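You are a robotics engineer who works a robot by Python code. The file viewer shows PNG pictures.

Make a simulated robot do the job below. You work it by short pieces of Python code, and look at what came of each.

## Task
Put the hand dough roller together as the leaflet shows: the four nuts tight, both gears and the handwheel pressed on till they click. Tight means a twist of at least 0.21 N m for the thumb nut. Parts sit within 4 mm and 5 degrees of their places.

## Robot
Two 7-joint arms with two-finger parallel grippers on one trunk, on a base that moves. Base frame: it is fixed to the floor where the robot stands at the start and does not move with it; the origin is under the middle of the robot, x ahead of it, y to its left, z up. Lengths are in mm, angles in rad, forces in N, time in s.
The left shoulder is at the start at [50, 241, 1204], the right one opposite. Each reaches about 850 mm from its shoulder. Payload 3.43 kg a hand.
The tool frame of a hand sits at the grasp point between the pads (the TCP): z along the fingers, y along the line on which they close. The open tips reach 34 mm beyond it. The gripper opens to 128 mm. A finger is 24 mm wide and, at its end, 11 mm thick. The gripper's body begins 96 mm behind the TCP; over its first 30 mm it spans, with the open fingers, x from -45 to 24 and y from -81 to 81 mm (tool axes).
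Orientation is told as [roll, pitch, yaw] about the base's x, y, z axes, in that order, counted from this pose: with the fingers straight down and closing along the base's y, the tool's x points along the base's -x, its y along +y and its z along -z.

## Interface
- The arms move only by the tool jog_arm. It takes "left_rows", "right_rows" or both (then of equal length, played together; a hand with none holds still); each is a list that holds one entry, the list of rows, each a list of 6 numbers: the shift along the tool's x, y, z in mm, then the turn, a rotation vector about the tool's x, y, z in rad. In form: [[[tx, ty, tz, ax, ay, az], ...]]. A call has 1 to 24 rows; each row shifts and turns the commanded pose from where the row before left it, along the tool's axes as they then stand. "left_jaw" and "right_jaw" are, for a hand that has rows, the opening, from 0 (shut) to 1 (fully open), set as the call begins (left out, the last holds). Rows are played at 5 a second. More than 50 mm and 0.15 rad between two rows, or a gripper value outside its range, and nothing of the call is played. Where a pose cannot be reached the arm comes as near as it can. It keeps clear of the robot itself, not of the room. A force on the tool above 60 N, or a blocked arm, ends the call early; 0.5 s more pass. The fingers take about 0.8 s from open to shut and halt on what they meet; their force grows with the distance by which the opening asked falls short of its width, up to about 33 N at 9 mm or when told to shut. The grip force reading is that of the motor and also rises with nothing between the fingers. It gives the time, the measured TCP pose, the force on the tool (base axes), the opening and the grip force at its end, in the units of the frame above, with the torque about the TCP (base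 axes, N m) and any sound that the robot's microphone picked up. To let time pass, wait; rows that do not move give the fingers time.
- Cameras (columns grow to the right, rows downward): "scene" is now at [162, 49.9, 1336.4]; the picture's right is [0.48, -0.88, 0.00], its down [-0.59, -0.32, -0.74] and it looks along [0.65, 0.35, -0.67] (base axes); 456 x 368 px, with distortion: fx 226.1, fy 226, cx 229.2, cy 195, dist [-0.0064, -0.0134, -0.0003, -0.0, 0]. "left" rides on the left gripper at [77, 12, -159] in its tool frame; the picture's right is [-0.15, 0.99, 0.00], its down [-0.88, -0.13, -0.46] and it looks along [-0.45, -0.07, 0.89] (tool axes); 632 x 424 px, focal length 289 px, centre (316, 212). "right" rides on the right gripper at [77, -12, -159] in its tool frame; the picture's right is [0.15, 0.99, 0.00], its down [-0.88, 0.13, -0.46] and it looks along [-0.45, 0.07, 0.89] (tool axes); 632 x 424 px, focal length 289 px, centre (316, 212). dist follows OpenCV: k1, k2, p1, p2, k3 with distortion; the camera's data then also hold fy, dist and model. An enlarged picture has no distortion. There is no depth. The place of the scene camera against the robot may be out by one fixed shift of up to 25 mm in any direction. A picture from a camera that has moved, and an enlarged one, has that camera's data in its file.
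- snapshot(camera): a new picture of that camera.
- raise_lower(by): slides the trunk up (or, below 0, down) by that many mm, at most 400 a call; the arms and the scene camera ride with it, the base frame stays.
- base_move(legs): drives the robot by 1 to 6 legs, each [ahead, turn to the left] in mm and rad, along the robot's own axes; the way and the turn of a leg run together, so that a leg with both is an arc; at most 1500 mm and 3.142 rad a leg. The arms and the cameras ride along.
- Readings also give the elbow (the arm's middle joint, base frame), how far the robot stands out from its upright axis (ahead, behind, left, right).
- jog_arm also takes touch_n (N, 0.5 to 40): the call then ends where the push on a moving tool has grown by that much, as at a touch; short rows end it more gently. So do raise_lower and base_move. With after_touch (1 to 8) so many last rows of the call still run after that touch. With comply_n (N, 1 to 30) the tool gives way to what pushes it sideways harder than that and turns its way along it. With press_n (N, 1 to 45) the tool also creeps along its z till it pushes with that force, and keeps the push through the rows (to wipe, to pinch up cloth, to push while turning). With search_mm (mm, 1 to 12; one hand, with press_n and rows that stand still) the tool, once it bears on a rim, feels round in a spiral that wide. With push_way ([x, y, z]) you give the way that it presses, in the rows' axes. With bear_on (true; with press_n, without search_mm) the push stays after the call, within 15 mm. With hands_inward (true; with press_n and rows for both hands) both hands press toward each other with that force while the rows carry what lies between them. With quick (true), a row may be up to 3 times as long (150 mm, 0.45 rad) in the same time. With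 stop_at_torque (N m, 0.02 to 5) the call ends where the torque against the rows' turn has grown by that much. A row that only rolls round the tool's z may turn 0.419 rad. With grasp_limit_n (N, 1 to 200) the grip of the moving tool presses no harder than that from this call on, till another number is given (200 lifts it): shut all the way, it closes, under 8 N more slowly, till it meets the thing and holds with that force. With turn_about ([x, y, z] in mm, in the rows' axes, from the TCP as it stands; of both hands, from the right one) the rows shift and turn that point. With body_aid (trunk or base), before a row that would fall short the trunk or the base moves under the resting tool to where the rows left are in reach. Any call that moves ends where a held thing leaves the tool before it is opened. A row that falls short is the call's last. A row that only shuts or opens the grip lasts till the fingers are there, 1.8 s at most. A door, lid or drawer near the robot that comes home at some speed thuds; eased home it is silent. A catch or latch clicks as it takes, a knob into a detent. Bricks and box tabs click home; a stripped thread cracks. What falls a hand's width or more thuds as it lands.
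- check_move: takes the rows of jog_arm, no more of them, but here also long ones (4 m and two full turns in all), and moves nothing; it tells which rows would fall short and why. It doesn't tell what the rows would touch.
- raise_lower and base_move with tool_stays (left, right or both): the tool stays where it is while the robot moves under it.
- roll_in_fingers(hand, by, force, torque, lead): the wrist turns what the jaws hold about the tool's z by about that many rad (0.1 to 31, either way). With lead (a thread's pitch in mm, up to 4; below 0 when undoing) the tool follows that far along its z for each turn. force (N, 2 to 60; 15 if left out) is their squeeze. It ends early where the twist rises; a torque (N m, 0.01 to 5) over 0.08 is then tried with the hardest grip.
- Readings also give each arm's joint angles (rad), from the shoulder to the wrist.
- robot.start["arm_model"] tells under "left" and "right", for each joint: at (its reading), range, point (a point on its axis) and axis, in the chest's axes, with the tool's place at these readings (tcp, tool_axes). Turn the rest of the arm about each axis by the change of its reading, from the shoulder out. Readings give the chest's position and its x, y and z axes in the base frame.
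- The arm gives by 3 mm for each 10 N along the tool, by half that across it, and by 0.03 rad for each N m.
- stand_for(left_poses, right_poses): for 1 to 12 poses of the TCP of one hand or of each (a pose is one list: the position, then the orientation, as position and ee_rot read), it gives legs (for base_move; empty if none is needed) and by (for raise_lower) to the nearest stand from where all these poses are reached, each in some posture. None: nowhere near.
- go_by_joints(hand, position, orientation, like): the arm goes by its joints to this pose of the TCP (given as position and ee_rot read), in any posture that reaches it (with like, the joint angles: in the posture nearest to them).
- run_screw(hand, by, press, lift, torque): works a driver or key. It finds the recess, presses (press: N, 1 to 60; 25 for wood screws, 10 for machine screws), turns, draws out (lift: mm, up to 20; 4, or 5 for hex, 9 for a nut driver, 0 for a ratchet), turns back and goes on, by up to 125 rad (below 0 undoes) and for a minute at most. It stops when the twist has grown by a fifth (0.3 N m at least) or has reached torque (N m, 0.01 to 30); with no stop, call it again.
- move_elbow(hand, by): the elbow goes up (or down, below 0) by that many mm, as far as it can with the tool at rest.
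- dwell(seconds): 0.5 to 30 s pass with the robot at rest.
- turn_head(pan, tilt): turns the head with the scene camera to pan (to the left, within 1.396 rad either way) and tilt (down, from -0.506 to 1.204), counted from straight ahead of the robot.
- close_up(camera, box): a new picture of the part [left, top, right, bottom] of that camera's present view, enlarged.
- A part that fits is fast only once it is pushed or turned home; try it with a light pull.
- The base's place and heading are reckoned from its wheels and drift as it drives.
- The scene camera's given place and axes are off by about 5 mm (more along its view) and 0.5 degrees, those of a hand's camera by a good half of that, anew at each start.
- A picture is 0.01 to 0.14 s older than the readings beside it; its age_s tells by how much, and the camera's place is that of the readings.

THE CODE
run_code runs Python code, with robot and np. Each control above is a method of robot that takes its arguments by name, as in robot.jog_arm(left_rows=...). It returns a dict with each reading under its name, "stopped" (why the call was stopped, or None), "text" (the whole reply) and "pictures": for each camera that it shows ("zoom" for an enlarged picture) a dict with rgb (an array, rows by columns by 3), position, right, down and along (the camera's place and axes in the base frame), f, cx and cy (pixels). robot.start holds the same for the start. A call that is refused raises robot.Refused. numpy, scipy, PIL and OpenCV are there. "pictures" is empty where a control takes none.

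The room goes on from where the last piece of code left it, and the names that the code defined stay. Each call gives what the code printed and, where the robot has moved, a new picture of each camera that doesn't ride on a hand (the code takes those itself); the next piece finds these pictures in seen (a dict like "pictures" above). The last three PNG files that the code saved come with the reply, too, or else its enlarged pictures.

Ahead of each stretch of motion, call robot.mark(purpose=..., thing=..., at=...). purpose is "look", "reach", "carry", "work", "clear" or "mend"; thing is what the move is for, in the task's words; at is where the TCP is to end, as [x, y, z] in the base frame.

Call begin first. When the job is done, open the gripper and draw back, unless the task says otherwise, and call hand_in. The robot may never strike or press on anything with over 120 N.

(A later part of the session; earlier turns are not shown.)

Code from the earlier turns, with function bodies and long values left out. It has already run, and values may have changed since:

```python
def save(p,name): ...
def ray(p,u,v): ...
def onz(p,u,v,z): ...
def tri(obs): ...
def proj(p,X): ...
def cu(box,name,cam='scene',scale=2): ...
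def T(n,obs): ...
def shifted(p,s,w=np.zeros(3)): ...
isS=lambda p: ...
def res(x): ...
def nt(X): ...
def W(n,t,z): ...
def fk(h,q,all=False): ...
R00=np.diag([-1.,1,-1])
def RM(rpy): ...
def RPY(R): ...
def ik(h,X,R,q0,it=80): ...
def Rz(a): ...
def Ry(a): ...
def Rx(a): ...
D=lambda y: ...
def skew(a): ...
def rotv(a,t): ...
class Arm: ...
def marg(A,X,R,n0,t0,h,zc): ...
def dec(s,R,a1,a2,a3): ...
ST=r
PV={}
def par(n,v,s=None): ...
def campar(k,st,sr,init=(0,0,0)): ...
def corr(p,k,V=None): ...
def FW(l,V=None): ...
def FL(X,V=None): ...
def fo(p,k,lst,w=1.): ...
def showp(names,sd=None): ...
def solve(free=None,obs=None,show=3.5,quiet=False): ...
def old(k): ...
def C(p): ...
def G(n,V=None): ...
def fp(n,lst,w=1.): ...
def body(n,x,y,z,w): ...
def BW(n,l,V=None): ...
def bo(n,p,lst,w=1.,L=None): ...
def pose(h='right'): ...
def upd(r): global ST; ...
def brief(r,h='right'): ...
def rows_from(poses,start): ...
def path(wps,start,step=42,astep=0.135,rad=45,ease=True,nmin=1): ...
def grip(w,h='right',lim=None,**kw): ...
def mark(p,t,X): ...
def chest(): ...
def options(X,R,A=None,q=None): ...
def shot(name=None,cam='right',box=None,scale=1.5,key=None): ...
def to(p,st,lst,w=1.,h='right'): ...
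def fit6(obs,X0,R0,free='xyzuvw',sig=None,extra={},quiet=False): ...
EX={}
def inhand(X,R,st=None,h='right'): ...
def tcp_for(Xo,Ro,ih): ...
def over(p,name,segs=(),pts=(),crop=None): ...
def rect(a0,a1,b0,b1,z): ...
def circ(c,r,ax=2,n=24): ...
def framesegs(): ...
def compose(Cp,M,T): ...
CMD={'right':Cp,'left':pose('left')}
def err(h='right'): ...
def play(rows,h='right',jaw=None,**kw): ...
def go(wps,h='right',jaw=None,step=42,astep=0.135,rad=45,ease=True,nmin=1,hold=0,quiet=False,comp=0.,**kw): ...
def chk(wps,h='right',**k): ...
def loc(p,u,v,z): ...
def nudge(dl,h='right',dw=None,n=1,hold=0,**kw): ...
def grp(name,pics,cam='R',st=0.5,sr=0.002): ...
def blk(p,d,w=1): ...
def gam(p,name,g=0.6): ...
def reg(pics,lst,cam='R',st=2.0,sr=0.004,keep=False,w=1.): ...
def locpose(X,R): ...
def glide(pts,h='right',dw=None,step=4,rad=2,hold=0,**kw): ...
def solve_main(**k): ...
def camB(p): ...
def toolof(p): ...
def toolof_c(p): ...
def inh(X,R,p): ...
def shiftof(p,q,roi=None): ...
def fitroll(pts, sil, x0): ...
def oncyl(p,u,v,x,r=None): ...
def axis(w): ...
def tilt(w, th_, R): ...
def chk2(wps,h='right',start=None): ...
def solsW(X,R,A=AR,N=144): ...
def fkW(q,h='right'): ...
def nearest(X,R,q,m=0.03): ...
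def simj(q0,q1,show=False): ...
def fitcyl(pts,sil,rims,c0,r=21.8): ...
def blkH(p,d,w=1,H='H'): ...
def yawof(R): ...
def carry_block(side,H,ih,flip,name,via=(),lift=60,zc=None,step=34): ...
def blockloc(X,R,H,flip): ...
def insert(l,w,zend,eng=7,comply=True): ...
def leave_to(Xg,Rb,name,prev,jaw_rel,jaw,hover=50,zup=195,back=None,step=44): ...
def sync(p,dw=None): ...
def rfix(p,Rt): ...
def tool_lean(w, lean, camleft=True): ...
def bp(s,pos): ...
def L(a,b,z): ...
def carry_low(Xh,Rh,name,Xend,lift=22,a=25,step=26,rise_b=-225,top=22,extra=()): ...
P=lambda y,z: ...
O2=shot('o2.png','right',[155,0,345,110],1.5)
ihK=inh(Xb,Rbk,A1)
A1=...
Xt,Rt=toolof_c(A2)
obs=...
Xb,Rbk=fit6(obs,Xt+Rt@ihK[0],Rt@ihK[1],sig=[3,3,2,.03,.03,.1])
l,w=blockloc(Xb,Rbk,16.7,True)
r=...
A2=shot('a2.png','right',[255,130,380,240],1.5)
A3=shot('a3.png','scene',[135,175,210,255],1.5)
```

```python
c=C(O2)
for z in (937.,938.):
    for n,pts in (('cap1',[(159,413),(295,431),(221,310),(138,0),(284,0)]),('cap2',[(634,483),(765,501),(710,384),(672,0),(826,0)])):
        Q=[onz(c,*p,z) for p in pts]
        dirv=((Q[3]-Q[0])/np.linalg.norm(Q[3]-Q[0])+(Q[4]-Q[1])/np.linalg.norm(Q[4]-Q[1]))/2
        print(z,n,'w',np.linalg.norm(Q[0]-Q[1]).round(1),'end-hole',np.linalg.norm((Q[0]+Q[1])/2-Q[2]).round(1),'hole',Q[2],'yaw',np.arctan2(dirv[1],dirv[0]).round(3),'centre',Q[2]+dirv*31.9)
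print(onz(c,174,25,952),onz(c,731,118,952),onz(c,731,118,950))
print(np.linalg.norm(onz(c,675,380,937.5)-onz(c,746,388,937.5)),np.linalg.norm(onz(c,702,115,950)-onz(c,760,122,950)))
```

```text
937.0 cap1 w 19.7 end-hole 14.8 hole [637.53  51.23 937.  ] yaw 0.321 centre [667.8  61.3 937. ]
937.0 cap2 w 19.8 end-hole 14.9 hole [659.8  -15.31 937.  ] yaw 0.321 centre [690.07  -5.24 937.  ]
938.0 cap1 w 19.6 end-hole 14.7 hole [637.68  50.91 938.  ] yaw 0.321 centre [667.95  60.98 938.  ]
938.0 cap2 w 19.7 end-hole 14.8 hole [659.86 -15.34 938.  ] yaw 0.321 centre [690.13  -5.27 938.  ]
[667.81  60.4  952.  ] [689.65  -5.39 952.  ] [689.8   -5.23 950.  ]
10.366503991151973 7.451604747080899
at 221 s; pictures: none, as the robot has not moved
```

```python
def leave2(Xg,Rb,name,jaw,zup=185,above=45,step=44,via=None,chkonly=False,extra=()):
    Xc,Rc=CMD['right']; l=FL(Xc); y0=yawof(Rc@R00); y1=yawof(Rb@R00); dy=(y1-y0+np.pi)%(2*np.pi)-np.pi
    wp=[(FW([l[0],l[1],zup]),Rc)]+([(FW([25,-230,zup-8]),D(y0+dy*0.45))] if via is None else via)+[(Xg+[-6,25,above+25],D(y0+dy*0.97)),(Xg+[0,0,above],Rb),(Xg,Rb)]
    r=chk(wp+list(extra),step=step)
    if 'every row' not in r['text'] or chkonly: return False
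    mark('reach',name,Xg)
    r=go(wp,jaw=jaw,rad=[20]+[80]*(len(wp)-4)+[30,15],step=step); return not r['stopped']
Xg=np.array([667.8,61.3,965.]); Rb=D(0.321-np.pi)
print(leave2(Xg,Rb,'grey cap',42))
A1=shot('a1.png','right',[240,100,400,280],1.5); gam(A1,'a1.png',0.7)
```

```text
15 rows: every row is in reach
t 224.2 stop: None | pos [668.2  59.6 965.1] loc [  84.81 -592.91   41.26] rot [0.002, 0.002, -2.829] F [-0.3, -0.4, -0.3] M [0.0, 0.04, -0.02] w 42.4 gf 0.1
   q [1.59, 2.025, -1.597, 1.901, -1.585, 1.564, 0.321] elbow [411.9, -100.7, 1202.5] base [99.6, 327.4, 0.757] chest [99.5, 327.2, 1204.8]
   >> right joints allow a turn about the tool's z of: [2.618, -3.316]
   miss(loc) [-0.11 -1.74  0.1 ] [-0.002, -0.002, -0.008]
True
at 224 s; pictures: scene, a1.png
```

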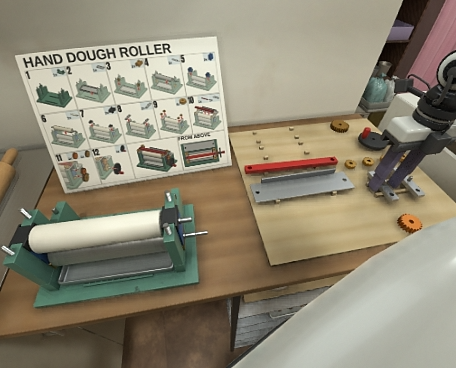

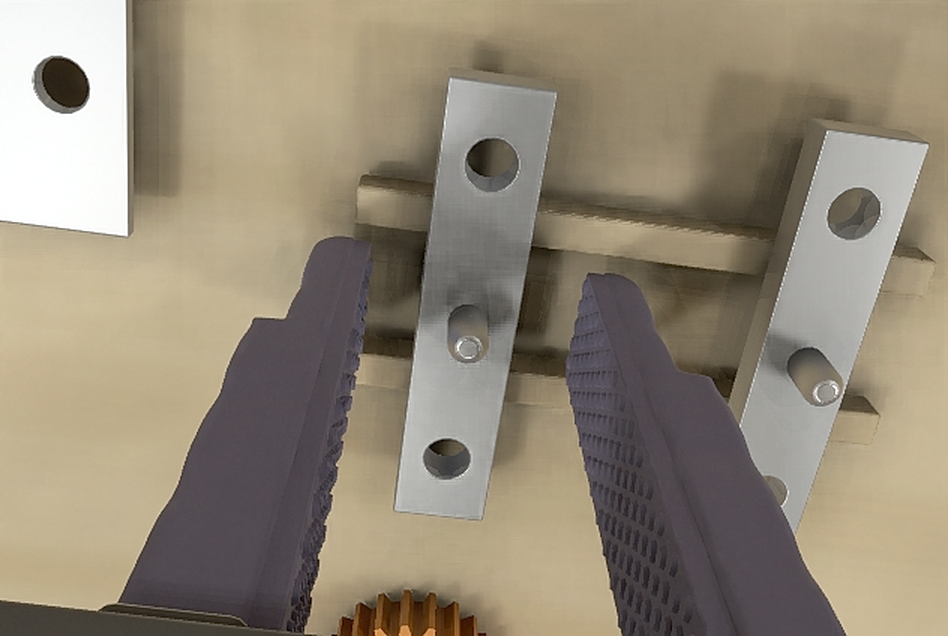

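```python
def capo(p,d):
    m={'FR':'-cL,-cW,0','FL':'-cL,cW,0','BR':'cL,-cW,0','BL':'cL,cW,0','hF':'-sa,0,0','hB':'sa,0,0','pin':'0,0,cP','FRd':'-cL,-cW,-cH','FLd':'-cL,cW,-cH'}
    return [(p,m[k],*v) for k,v in d.items()]
obs=capo(A1,dict(FR=(449,77),FL=(557,93),BR=(393,512),BL=(482,520),hF=(492,164),hB=(447,458),pin=(468,348),FRd=(452,68),FLd=(553,82)))
Xc,Rc_=fit6(obs,np.array([667.8,61.3,937]),Rz(0.321-np.pi),free='xyzw',sig=[9,9,4,.03,.03,.1],extra=dict(cL=46.7,cW=9.9,cP=14,cH=10))
for k in('cL','cW','cP','cH'): PV[k]=EX[k]
print(Xc); d,_=inh(Xc,Rc_,A1)
```

```text
fit rms 0.77 d [ 0.01  0.59 -1.39] [0.0, 0.0, 0.0] {'cL': 46.45, 'cW': 9.77, 'cP': 12.68, 'cH': 9.99} sd [0.381, 0.103, 0.944, 0.002, 0.251, 0.105, 0.521, 1.005]
[667.98  60.73 935.61]
in hand [ 1.   -0.53 27.43] [0.003, -0.004, -0.004]
at 224 s; pictures: none, as the robot has not moved
```

```python
r=grip(10.7)
A1=shot('a0.png','right',[240,100,400,280],1.5); gam(A1,'a0.png',0.7); CAPG=A1
ihC=(np.array([1.0,0,27.4]),R00.T.copy())
Xh,Rh=tcp_for(FW([0,PV['sb'],PV['zs']+10+8]),Rz(PV['fyaw']-np.pi),ihC); print(FL(Xh),RPY(Rh))
X0,R0_=CMD['right']; l0=FL(X0); zt=FL(Xh)[2]+12
wp=[(X0+[0,0,32],R0_),(FW([35,-375,l0[2]+36]),Rh),(FW([14,-275,l0[2]+60]),Rh),(FW([3,-200,zt]),Rh),(FW([FL(Xh)[0],FL(Xh)[1]-15,zt]),Rh),(Xh,Rh)]
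r=chk(wp+[(Xh-[0,0,30],Rh)],step=28)
if 'every row' in r['text'] and 17<ST['right_width']<22:
    mark('carry','grey cap',Xh-[0,0,30])
    r=go(wp,rad=[14,50,45,35,11],step=28)
    A1=shot('a1.png','right',[240,100,400,280],1.5); gam(A1,'a1.png',0.7)
    A3=shot('a3.png','scene',[0,180,75,270],1.5); gam(A3,'a3.png',0.6)
```

```text
t 225.0 stop: None | pos [668.3  59.5 965. ] loc [  84.87 -593.03   41.16] rot [0.002, 0.002, -2.829] F [0.1, 0.0, 0.4] M [-0.01, -0.03, -0.01] w 19.0 gf 28.6
   q [1.59, 2.025, -1.597, 1.899, -1.587, 1.564, 0.321] elbow [411.9, -100.7, 1202.5] base [99.6, 327.4, 0.757] chest [99.5, 327.2, 1204.8]
   >> right joints allow a turn about the tool's z of: [2.618, -3.316]
[ -1.   109.96 179.26] [ 0.    0.   -2.85]
30 rows: every row is in reach
t 231.9 stop: None | pos [ 385.   706.5 1101. ] loc [  2.34 108.43 177.16] rot [0.003, 0.002, -2.844] F [-0.8, 0.1, -1.1] M [0.02, 0.01, 0.01] w 19.0 gf 28.6
   q [1.824, -0.098, -1.485, 1.098, -1.374, 1.74, 1.684] elbow [482.1, 427.9, 1282.6] base [99.6, 327.4, 0.757] chest [99.5, 327.1, 1204.4]
   >> right joints allow a turn about the tool's z of: [1.396, -4.712]
   miss(loc) [ 3.34 -1.53 -2.1 ] [-0.003, -0.002, 0.002]
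at 232 s; pictures: scene, a0.png, a1.png, a3.png
```

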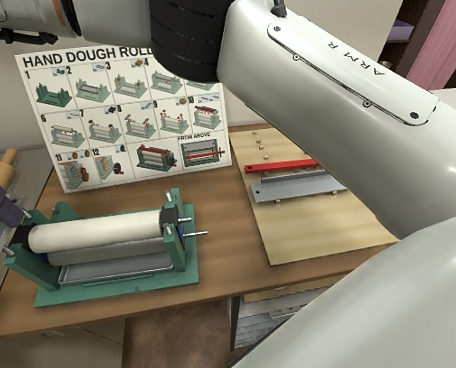

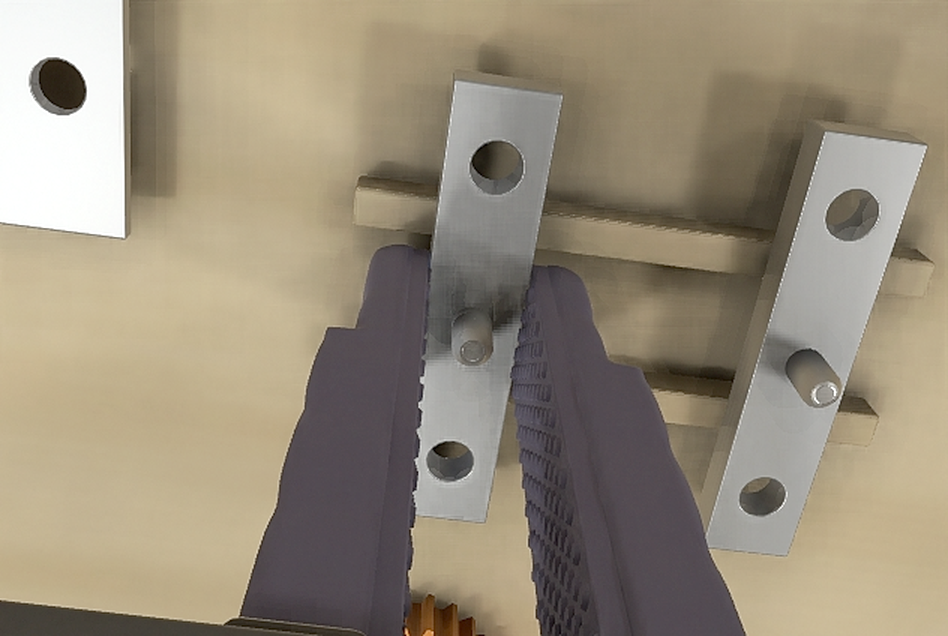

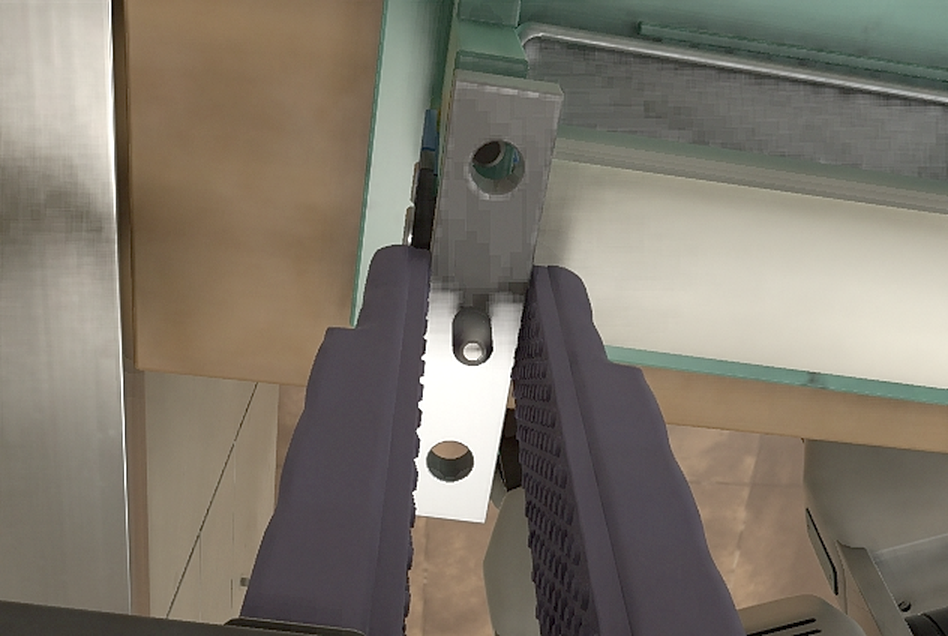

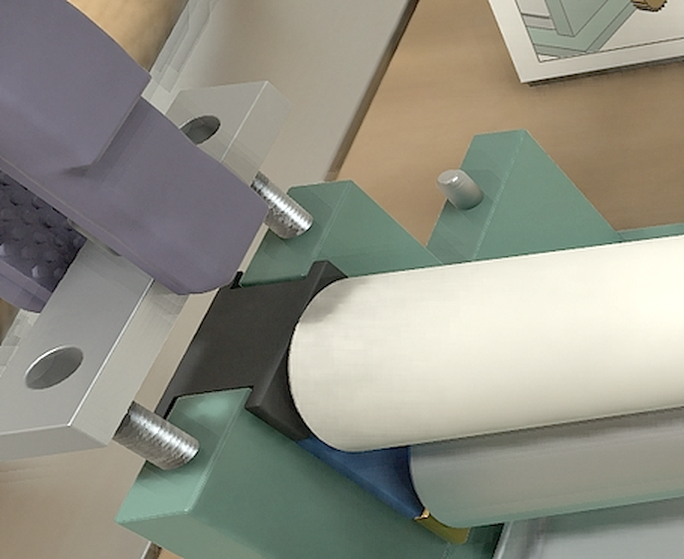

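```python
A2=shot('a2.png','right',[285,100,365,165],1.5); gam(A2,'a2.png',0.7)
A4=shot('a4.png','right',[260,20,400,125],1.5); gam(A4,'a4.png',0.7)
```

```text
at 232 s; pictures: a2.png, a4.png
```

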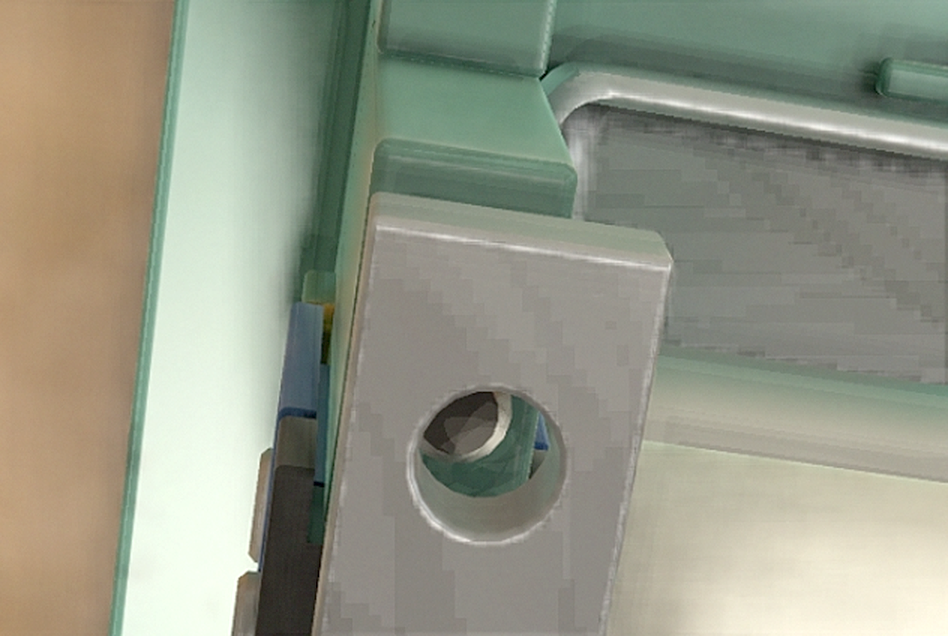

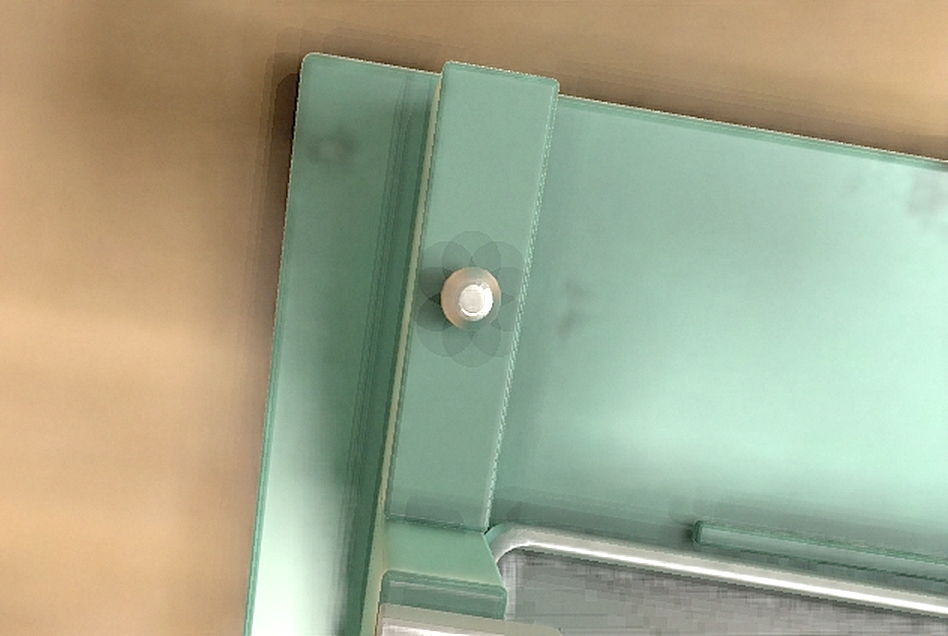

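```python
reg([A1,A2,A4],[(A2,'a2,LO,zp',375,139),(A2,'a2,LI,zp',577,166),(A2,'a2,LO,zr',377,52),(A2,'a2,LI,zr',540,78),(A2,'sa,sb,zs',459,414),(A4,'ab,LO,zr',443,61),(A4,'ab,LI,zr',560,79),(A4,'ap,sb,zpin',472,300),(A4,'ab2,bl,0',303,52)])
Xt,Rt=toolof_c(A2); print('tool',FL(Xt))
obs=capo(A1,dict(FR=(456,81),FL=(563,96),BL=(485,522),hF=(497,167),hB=(450,461),pin=(473,351)))+capo(A2,dict(FR=(377,225),FL=(673,266),hF=(486,464),FRd=(372,193),FLd=(660,230)))
Xc,Rc_=fit6(obs,Xt+Rt@ihC[0],Rt@ihC[1],sig=[3,3,2,.02,.01,.1]); ihC=inh(Xc,Rc_,A2)
l,w=blockloc(Xc,Rc_,10,True)
for s in(-1,1): print(FL(Xc+Rc_@[s*31.9,0,-10]))
```

```text
rms 2.49
  off  a2,LO,zp (375, 139) [6.54 0.66]
  off  ab,LI,zr (560, 79) [-4.6 -1.1]
h35 cam shift loc [2.5  0.6  0.56] rot [-0.0051, 0.0006, 0.0021]
tool [  0.25 109.18 178.34]
fit rms 1.59 d [0.19 0.36 0.64] [-0.006, 0.014, 0.002] {} sd [0.087, 0.076, 0.354, 0.007, 0.005, 0.002]
  off ('-cL,-cW,0', 377, 225) [-3.11 -3.05]
  off ('-cL,cW,-cH', 660, 230) [-1.52  4.52]
in hand [ 0.81  0.36 26.76] [0.006, 0.014, -0.002]
bottom loc [  1.07 108.75 141.58] rot [0.003, -0.01, -0.001]
[ 32.97 108.73 141.91]
[-30.82 108.78 141.25]
at 232 s; pictures: none, as the robot has not moved
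```

```python
r=glide([(-0.9,1.1,-3),(-0.9,1.1,-13)],touch_n=5,step=4.4)
if not r['stopped']:
    r=glide([(0,0,-19)],touch_n=5,step=4.8)
A1=shot('a1.png','right',[240,100,400,280],1.5); gam(A1,'a1.png',0.7)
A3=shot('a3.png','scene',[0,180,75,270],1.5); gam(A3,'a3.png',0.6)
```

```text
t 233.0 stop: None | pos [ 383.1  709.6 1088.9] loc [  1.43 111.95 165.06] rot [0.006, 0.0, -2.846] F [1.0, -1.6, -0.2] M [-0.06, -0.04, -0.06] w 19.0 gf 28.4
   q [1.805, -0.103, -1.499, 1.096, -1.384, 1.723, 1.686] elbow [480.7, 430.4, 1276.7] base [99.6, 327.4, 0.757] chest [99.5, 327.0, 1204.4]
   >> right joints allow a turn about the tool's z of: [1.396, -4.712]
   moved(loc) [ -0.91   3.52 -12.1 ] [-0.003, 0.002, -0.002] F loc [ 0.49 -1.82 -0.2 ] M loc [-0.07 -0.02 -0.06]
t 234.6 stop: stopped in row 4 (right hand): the force on the tool changed by as much as was asked; the commanded pose now lies on the row's line, as far along as the tool got | pos [ 381.1  707.8 1074.6] loc [ -1.01 110.81 150.76] rot [0.002, 0.002, -2.845] F [-0.1, -0.6, 1.1] M [-0.01, 0.0, -0.05] w 19.0 gf 28.7
   q [1.78, -0.093, -1.515, 1.127, -1.398, 1.695, 1.7] elbow [487.2, 428.5, 1269.7] base [99.6, 327.4, 0.757] chest [99.5, 327.1, 1204.4]
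   >> right joints allow a turn about the tool's z of: [1.222, -4.712]
   >> stopped in row 4 (right hand): the force on the tool changed by as much as was asked; the commanded pose now lies on the row's line, as far along as the tool got
   moved(loc) [ -2.44  -1.14 -14.3 ] [0.004, -0.002, 0.001] F loc [-0.27 -0.54  1.1 ] M loc [-0.01  0.   -0.05]
at 235 s; pictures: scene, a1.png, a3.png
```

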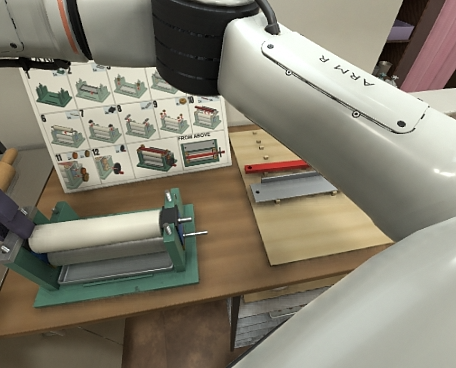

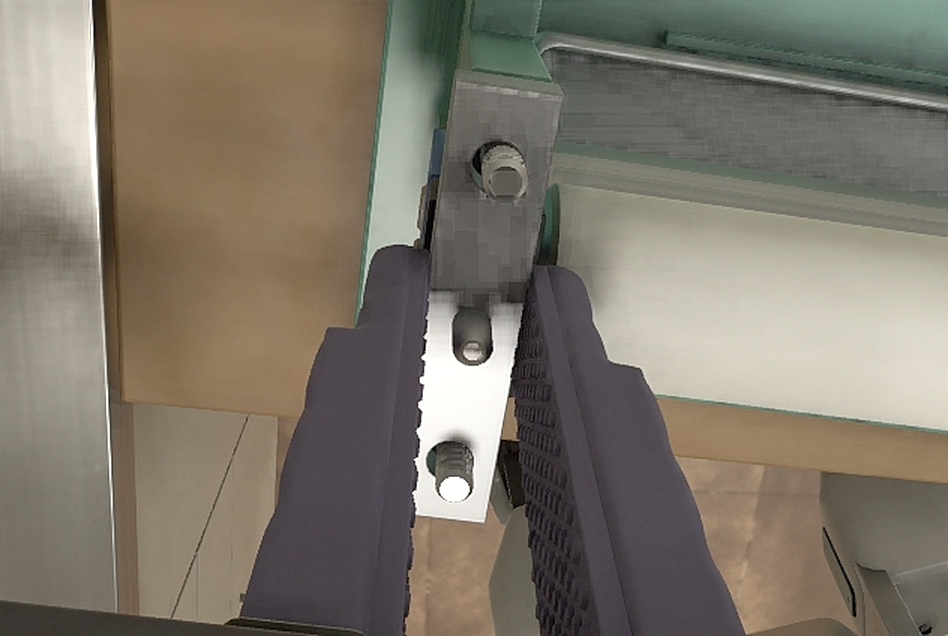

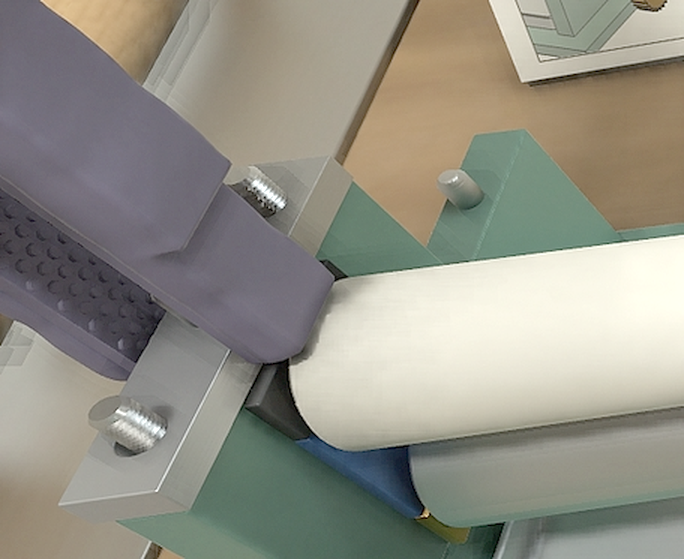

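```python
r=glide([(0,-0.9,0.2)],step=2)
mark('clear','grey cap',pose()[0]+[0,0,35]); r=grip(27)
A1=shot('a0.png','right',[240,100,400,280],1.5); gam(A1,'a0.png',0.7)
c=C(CAPG); Q=[onz(c,*p,935.6) for p in [(853,215),(763,496)]]; X2=(Q[0]+Q[1])/2; print(X2,np.linalg.norm(Q[0]-Q[1]),np.arctan2(*(Q[0]-Q[1])[1::-1]))
Xg=np.array([X2[0],X2[1],965.]); Rb=D(0.321-np.pi)
print(leave2(Xg,Rb,'grey cap',42,zup=192))
A1=shot('a1.png','right',[240,100,400,280],1.5); gam(A1,'a1.png',0.7)
A3=shot('a3.png','scene',[0,180,75,270],1.5); gam(A3,'a3.png',0.6)
```

```text
t 234.8 stop: None | pos [ 381.1  707.8 1074.6] loc [ -1.01 110.81 150.76] rot [0.003, 0.002, -2.845] F [0.0, 0.0, 0.5] M [-0.05, 0.02, -0.04] w 19.0 gf 28.1
   q [1.78, -0.093, -1.515, 1.127, -1.398, 1.695, 1.7] elbow [487.2, 428.5, 1269.7] base [99.6, 327.4, 0.757] chest [99.5, 327.2, 1204.4]
   >> right joints allow a turn about the tool's z of: [1.222, -4.712]
   moved(loc) [0. 0. 0.] [-0.001, -0.0, -0.0] F loc [0.  0.  0.5] M loc [-0.04  0.03 -0.04]
t 235.8 stop: None | pos [ 381.   707.8 1074.6] loc [ -1.11 110.84 150.76] rot [0.003, 0.002, -2.845] F [-0.2, -0.1, 0.2] M [-0.01, 0.03, 0.01] w 26.9 gf 0.1
   q [1.78, -0.093, -1.515, 1.127, -1.398, 1.695, 1.7] elbow [487.2, 428.5, 1269.7] base [99.6, 327.4, 0.757] chest [99.5, 327.2, 1204.4]
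   >> right joints allow a turn about the tool's z of: [1.222, -4.712]
[689.92  -5.55 935.6 ] 63.679157479443596 0.322016997418422
21 rows: every row is in reach
t 240.4 stop: None | pos [685.5  -5.2 966.9] loc [  82.48 -659.94   43.06] rot [0.004, 0.0, -2.829] F [-0.7, 0.3, -0.2] M [-0.03, 0.01, -0.03] w 41.9 gf 0.1
   q [1.452, 2.066, -1.517, 1.719, -1.527, 1.511, 0.099] elbow [403.0, -103.1, 1219.7] base [99.6, 327.4, 0.757] chest [99.0, 329.2, 1203.0]
   >> right joints allow a turn about the tool's z of: [2.793, -2.967]
   miss(loc) [-4.13  1.62  1.9 ] [-0.004, -0.0, -0.008]
True
at 240 s; pictures: scene, a0.png, a1.png, a3.png
```

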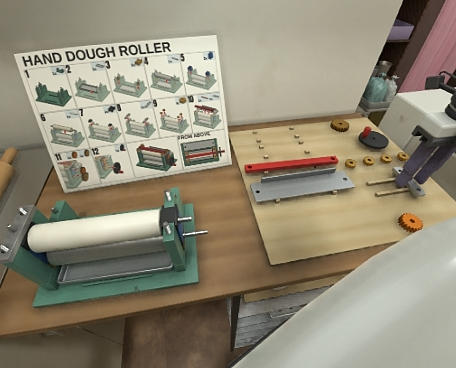

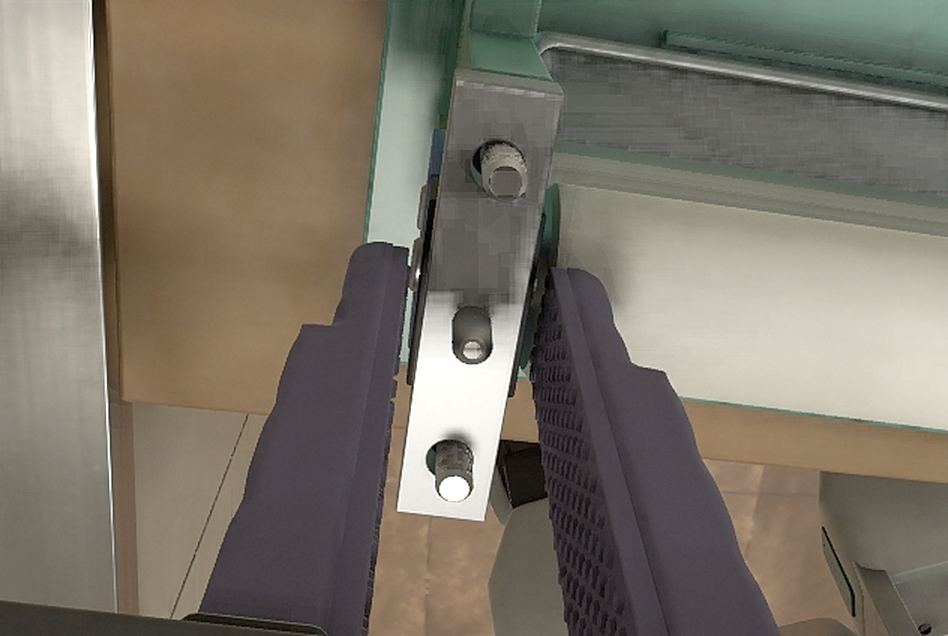

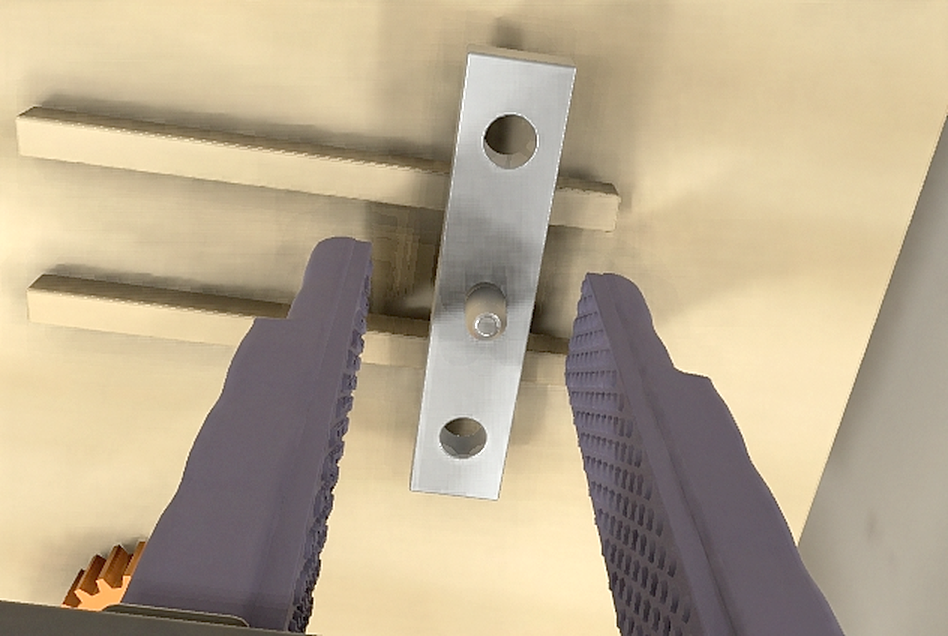

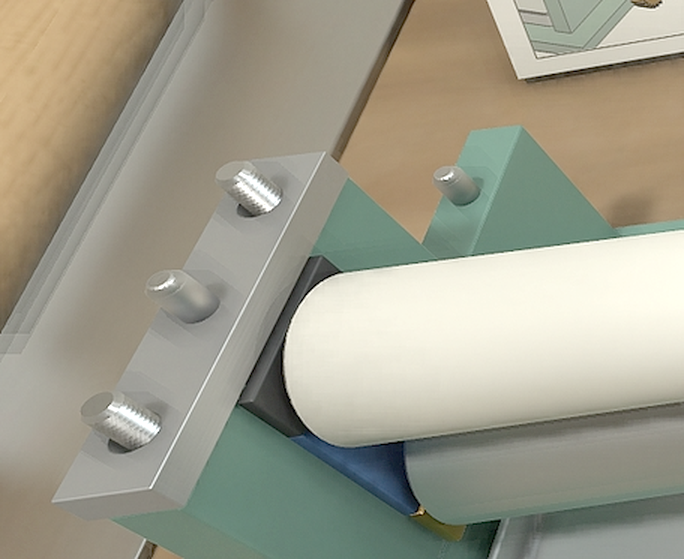

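```python
obs=capo(A1,dict(FR=(468,53),FL=(576,68),BR=(409,491),BL=(498,500),hF=(511,141),hB=(463,438),pin=(487,325),FRd=(472,45),FLd=(571,58)))
Xc,Rc_=fit6(obs,np.array([690,-5.5,936]),Rz(0.321-np.pi),free='xyzw',sig=[9,9,4,.03,.03,.1]); d,_=inh(Xc,Rc_,A1)
X0,R0_=CMD['right']; dd=R0_@np.array([d[0]*0.7,d[1],d[2]-27.4]); print(dd)
r=go([(X0+dd,R0_)],step=6,ease=False,jaw=30)
r=grip(10.7)
A1=shot('a0.png','right',[240,100,400,280],1.5); gam(A1,'a0.png',0.7); CAPG=A1
Xh,Rh=tcp_for(FW([0,-PV['sb'],PV['zs']+10+8]),Rz(PV['fyaw']-np.pi),(np.array([1.0,0,27.4]),R00.T.copy())); print(FL(Xh),RPY(Rh))
X0,R0_=CMD['right']; l0=FL(X0); zt=FL(Xh)[2]+12
wp=[(X0+[0,0,32],R0_),(FW([35,-375,l0[2]+36]),Rh),(FW([14,-275,l0[2]+60]),Rh),(FW([3,-195,zt]),Rh),(FW([FL(Xh)[0],FL(Xh)[1]-15,zt]),Rh),(Xh,Rh)]
r=chk(wp+[(Xh-[0,0,30],Rh)],step=28)
if 'every row' in r['text'] and 17<ST['right_width']<22:
    mark('carry','grey cap',Xh-[0,0,30])
    r=go(wp,rad=[14,50,45,35,11],step=28)
    A1=shot('a1.png','right',[240,100,400,280],1.5); gam(A1,'a1.png',0.7)
    A2=shot('a2.png','right',[285,100,365,165],1.5); gam(A2,'a2.png',0.7)
    A4=shot('a4.png','right',[260,20,400,125],1.5); gam(A4,'a4.png',0.7)
```

```text
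fit rms 1.02 d [-0.25 -0.22 -0.3 ] [0.0, 0.0, -0.002] {} sd [0.121, 0.082, 0.356, 0.002]
  off ('-cL,-cW,-cH', 472, 45) [-3.64 -0.64]
in hand [ 5.37  2.37 29.34] [0.004, -0.0, -0.005]
[ 4.32 -1.07 -1.94]
t 241.2 stop: None | pos [689.2  -6.8 963.6] loc [  85.55 -662.55   39.76] rot [0.004, 0.0, -2.827] F [0.9, -0.5, 0.2] M [0.03, 0.01, -0.02] w 29.9 gf 0.0
   q [1.449, 2.054, -1.522, 1.698, -1.527, 1.504, 0.089] elbow [407.8, -103.0, 1217.2] base [99.6, 327.4, 0.757] chest [98.9, 329.2, 1202.9]
   >> right joints allow a turn about the tool's z of: [2.793, -2.967]
   miss(loc) [-4.87  1.29  0.54] [-0.004, -0.0, -0.006]
t 242.0 stop: None | pos [689.3  -6.9 963.6] loc [  85.62 -662.67   39.76] rot [0.004, 0.0, -2.829] F [-0.1, -0.1, 0.1] M [-0.03, 0.02, 0.01] w 18.8 gf 26.8
   q [1.449, 2.054, -1.522, 1.696, -1.527, 1.504, 0.089] elbow [407.8, -103.0, 1217.2] base [99.6, 327.4, 0.757] chest [99.0, 329.2, 1202.9]
   >> right joints allow a turn about the tool's z of: [2.793, -2.967]
[  -1.   -109.96  179.26] [ 0.    0.   -2.85]
25 rows: every row is in reach
t 247.4 stop: None | pos [ 446.7  499.1 1101. ] loc [   0.95 -107.94  177.16] rot [0.001, 0.001, -2.85] F [-0.2, 0.4, 0.1] M [-0.02, -0.02, 0.03] w 18.8 gf 26.1
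   q [1.838, 0.613, -1.426, 1.984, -1.25, 1.751, 1.885] elbow [598.1, 245.5, 1278.8] base [99.6, 327.4, 0.757] chest [100.0, 328.4, 1205.8]
   >> right joints allow a turn about the tool's z of: [1.222, -4.887]
   miss(loc) [ 1.95  2.02 -2.1 ] [-0.001, -0.001, -0.004]
at 247 s; pictures: scene, a1.png, a2.png, a4.png
```

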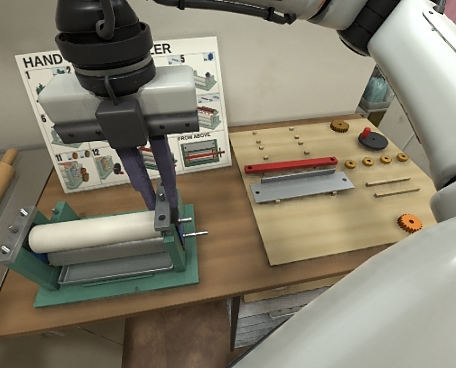

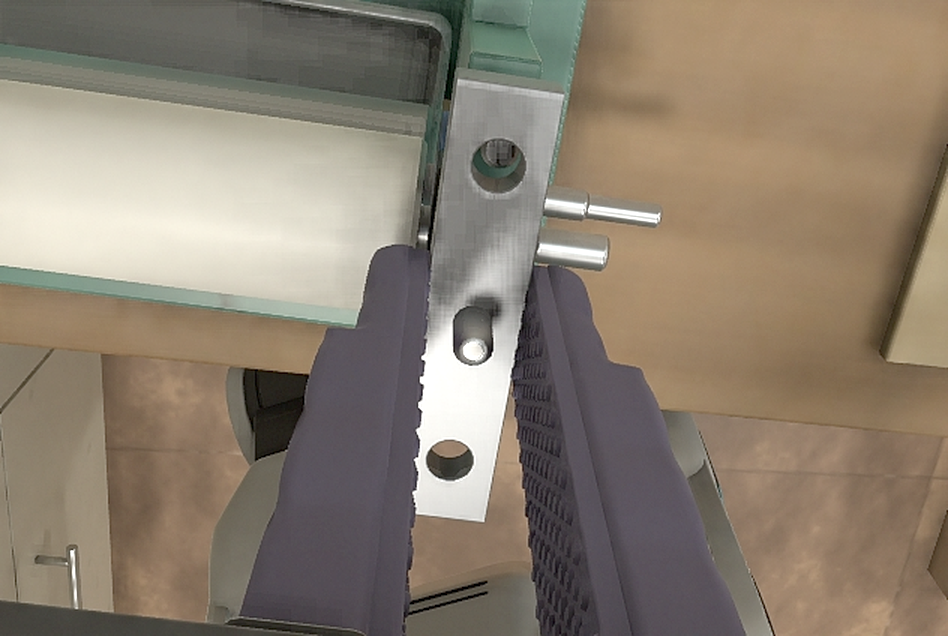

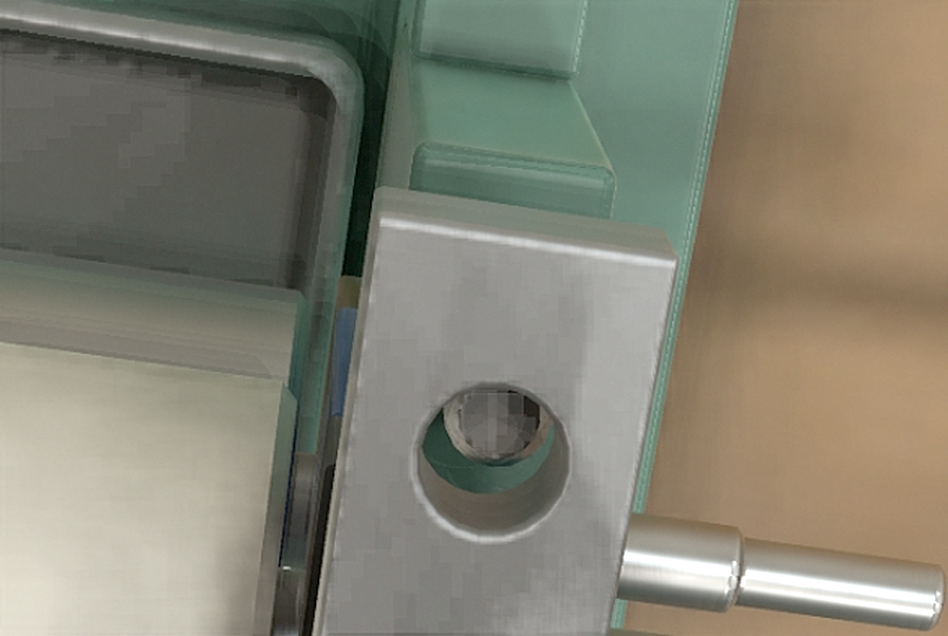

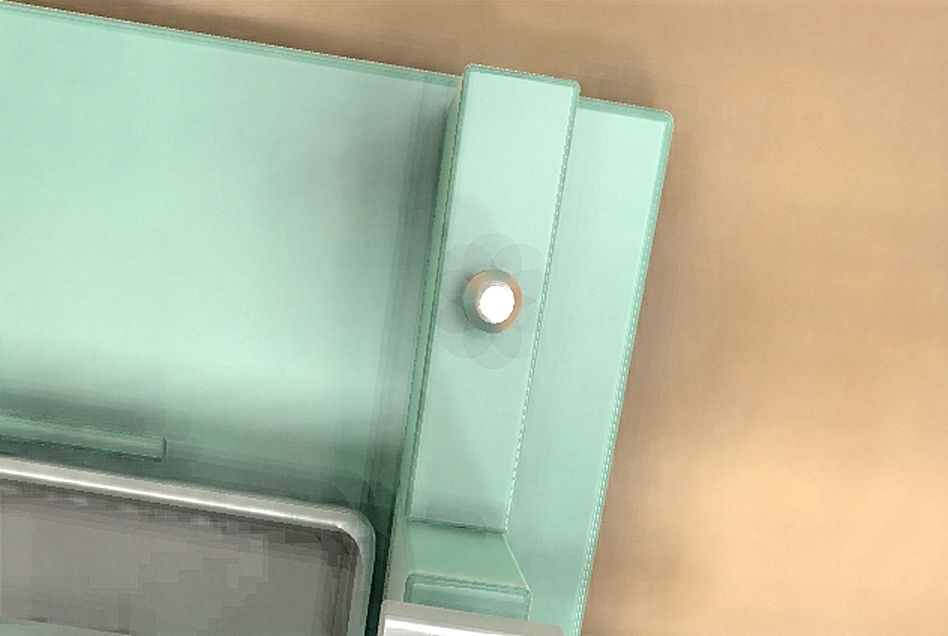

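```python
r=glide([(-1.0,-0.7,-3),(-1.0,-0.7,-32)],touch_n=5,step=4.6)
A1=shot('a1.png','right',[240,100,400,280],1.5); gam(A1,'a1.png',0.7)
A3=shot('a3.png','scene',[135,175,210,255],1.5); gam(A3,'a3.png',0.6)
```

```text
t 249.5 stop: stopped in row 7 (right hand): the force on the tool changed by as much as was asked; the commanded pose now lies on the row's line, as far along as the tool got | pos [ 445.9  496.6 1073.3] loc [  -0.55 -110.1   149.46] rot [-0.001, 0.003, -2.85] F [1.2, -0.1, 0.5] M [0.02, -0.05, 0.0] w 18.8 gf 26.6
   q [1.801, 0.628, -1.475, 2.032, -1.302, 1.693, 1.897] elbow [600.7, 243.8, 1268.8] base [99.6, 327.4, 0.757] chest [98.8, 328.2, 1205.9]
   >> right joints allow a turn about the tool's z of: [1.745, -4.887]
   >> stopped in row 7 (right hand): the force on the tool changed by as much as was asked; the commanded pose now lies on the row's line, as far along as the tool got
   moved(loc) [ -1.49  -2.16 -27.7 ] [0.002, -0.002, 0.0] F loc [ 1.12 -0.45  0.5 ] M loc [ 0.   -0.05  0.  ]
at 250 s; pictures: scene, a1.png, a3.png
```

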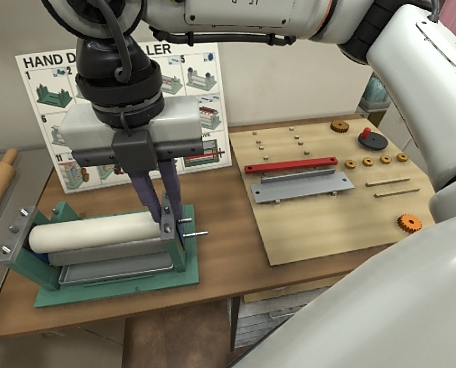

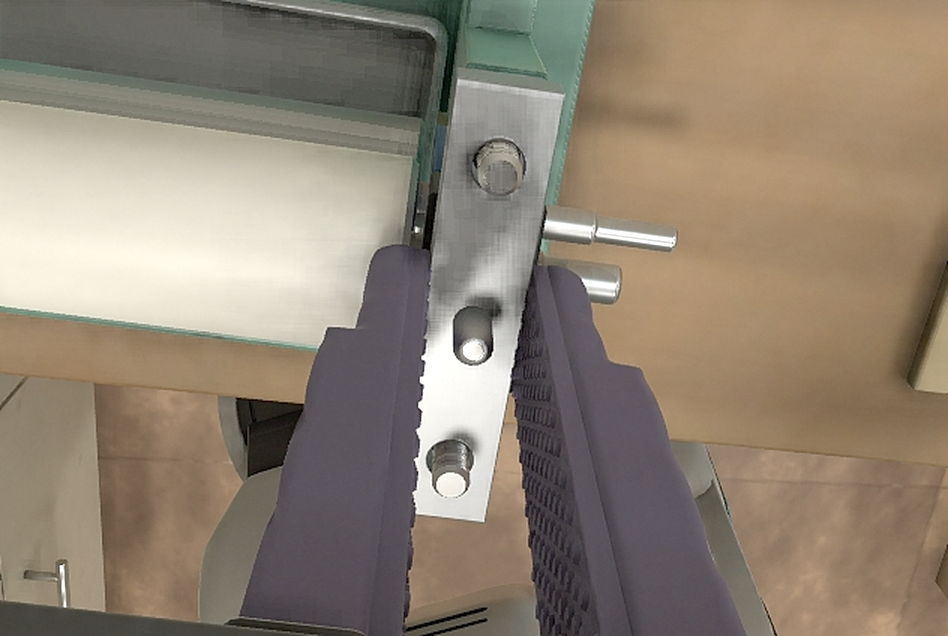

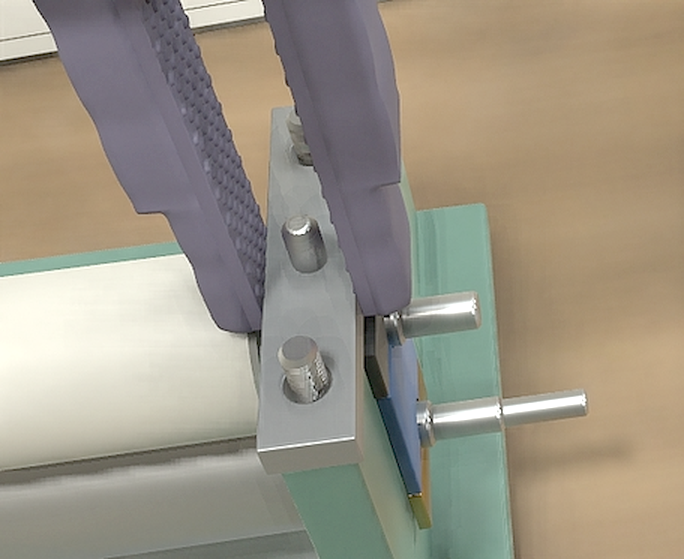

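```python
mark('clear','grey cap',pose()[0]+[0,0,35]); r=grip(27)
YN=PV['fyaw']-np.pi+np.pi/4
Xn=np.array([744,119,932.]); Xg=Xn+[0,0,34+22]; Rb=D(YN)
print(leave2(Xg,Rb,'thumb nut',44,zup=192,above=20))
A1=shot('a1.png','right',[255,125,385,235],1.5); gam(A1,'a1.png',0.8); A0=shot('a0.png','right',None,1.5)
A3=shot('a3.png','scene',[0,195,45,260],1.5); gam(A3,'a3.png',0.7)
```

```text
t 250.3 stop: None | pos [ 444.4  497.9 1072.4] loc [  -1.6  -108.42  148.56] rot [-0.001, 0.001, -2.85] F [-0.8, -0.1, -0.4] M [0.03, -0.03, 0.05] w 26.9 gf 0.0
   q [1.801, 0.627, -1.475, 2.035, -1.3, 1.693, 1.901] elbow [601.2, 246.5, 1270.6] base [99.6, 327.4, 0.757] chest [98.8, 328.3, 1205.9]
   >> right joints allow a turn about the tool's z of: [1.745, -4.887]
14 rows: every row is in reach
t 253.7 stop: None | pos [742.8 116.6 990.9] loc [ 172.78 -560.11   67.06] rot [0.001, 0.001, -2.058] F [0.0, 0.7, 0.4] M [-0.01, -0.02, -0.03] w 44.1 gf 0.1
   q [1.461, 1.721, -1.403, 1.634, -1.552, 1.628, -0.408] elbow [496.1, -54.4, 1211.2] base [99.6, 327.4, 0.757] chest [98.7, 327.8, 1202.9]
   >> right joints allow a turn about the tool's z of: [3.316, -2.618]
   miss(loc) [-1.85 -1.95  2.9 ] [0.0, -0.001, 0.003]
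True
at 254 s; pictures: scene, a1.png, a0.png, a3.png
```

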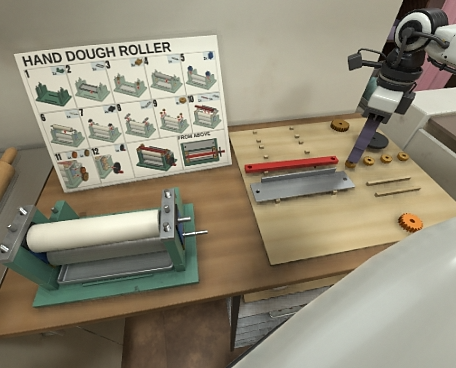

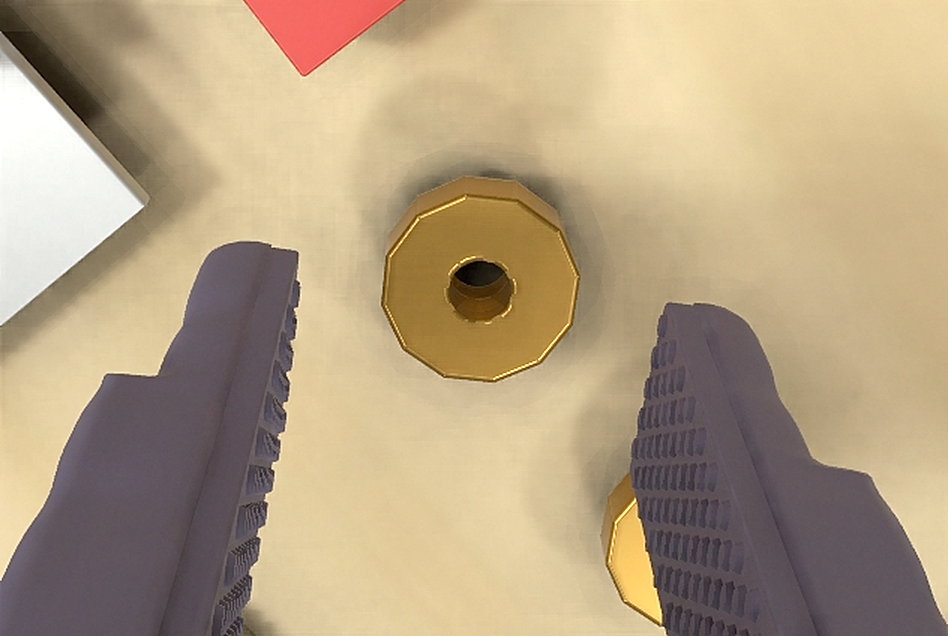

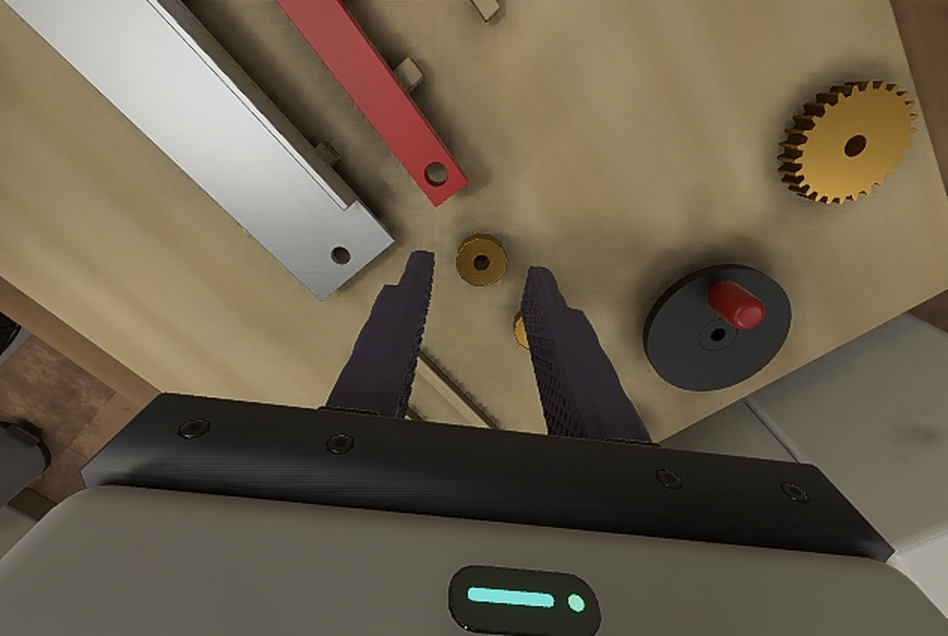

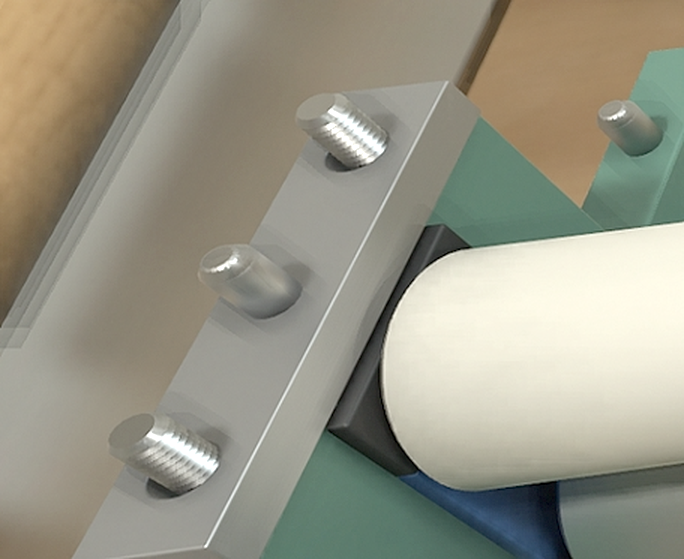

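```python
def fitnut(p,pts,X0,zsig=1.5,R=None,tilt=False,bottom=(),quiet=False):
    """pts: consecutive top corners, clockwise in the picture (None = hidden)"""
    c=C(p); Q=[(i,onz(c,*q,X0[2])) for i,q in enumerate(pts) if q]
    if len(Q)>8: X0=np.r_[np.mean([q for i,q in Q],0)[:2],X0[2]]
    a0=np.angle(np.sum([np.exp(1j*(np.arctan2(*(q-X0)[1::-1])+i*np.pi/6)) for i,q in Q]))
    obs=[(p,f'nR*{np.cos(-i*np.pi/6)},nR*{np.sin(-i*np.pi/6)},0',*q) for i,q in enumerate(pts) if q]
    obs+=[(p,f'nR*{np.cos(-i*np.pi/6)},nR*{np.sin(-i*np.pi/6)},-nH',*q) for i,q in bottom]
    ex={} if R else {'nR':15.}
    if bottom: ex['nH']=10.
    if R: PV['nR']=R
    X,Rn=fit6(obs,X0,Rz(a0),free='xyzuvw' if tilt else 'xyzw',sig=[20,20,zsig,.03,.03,.3],extra=ex,quiet=quiet)
    return X,Rn
Xn,Rn=fitnut(A1,[(467,194),(518,198),(558,230),(580,277),(572,325),(541,363),(493,381),(444,377),(403,348),(382,301),(387,252),(417,213)],np.array([744,119,932.]),zsig=0.1,bottom=[(0,(466,176)),(1,(516,180))])
print(Xn,yawof(Rn), (yawof(Rn)+np.pi/12-YN)%(np.pi/6)); inh(Xn,Rn,A1)
c=C(A1); print('hole',np.linalg.norm(onz(c,448,287,932)-onz(c,515,292,932)))
W1=shot('w1.png','right',[420,165,540,270],1.5); gam(W1,'w1.png',0.55); GB1=shot('gb1.png','right',[505,45,625,145],1.5)
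A3=shot('a3.png','scene',[0,234,24,256],1.5); gam(A3,'a3.png',0.9)
```

```text
fit rms 1.04 d [-0.01 -0.01  0.  ] [0.0, 0.0, 0.001] {'nR': 13.81, 'nH': 8.69} sd [0.061, 0.041, 0.1, 0.003, 0.045, 0.458]
[743.56 118.84 932.  ] 1.3681630457138985 0.025363299770342018
in hand [ 2.32  2.03 57.92] [0.0, 0.001, 2.856]
hole 9.28528207808965
at 254 s; pictures: w1.png, gb1.png, a3.png
```

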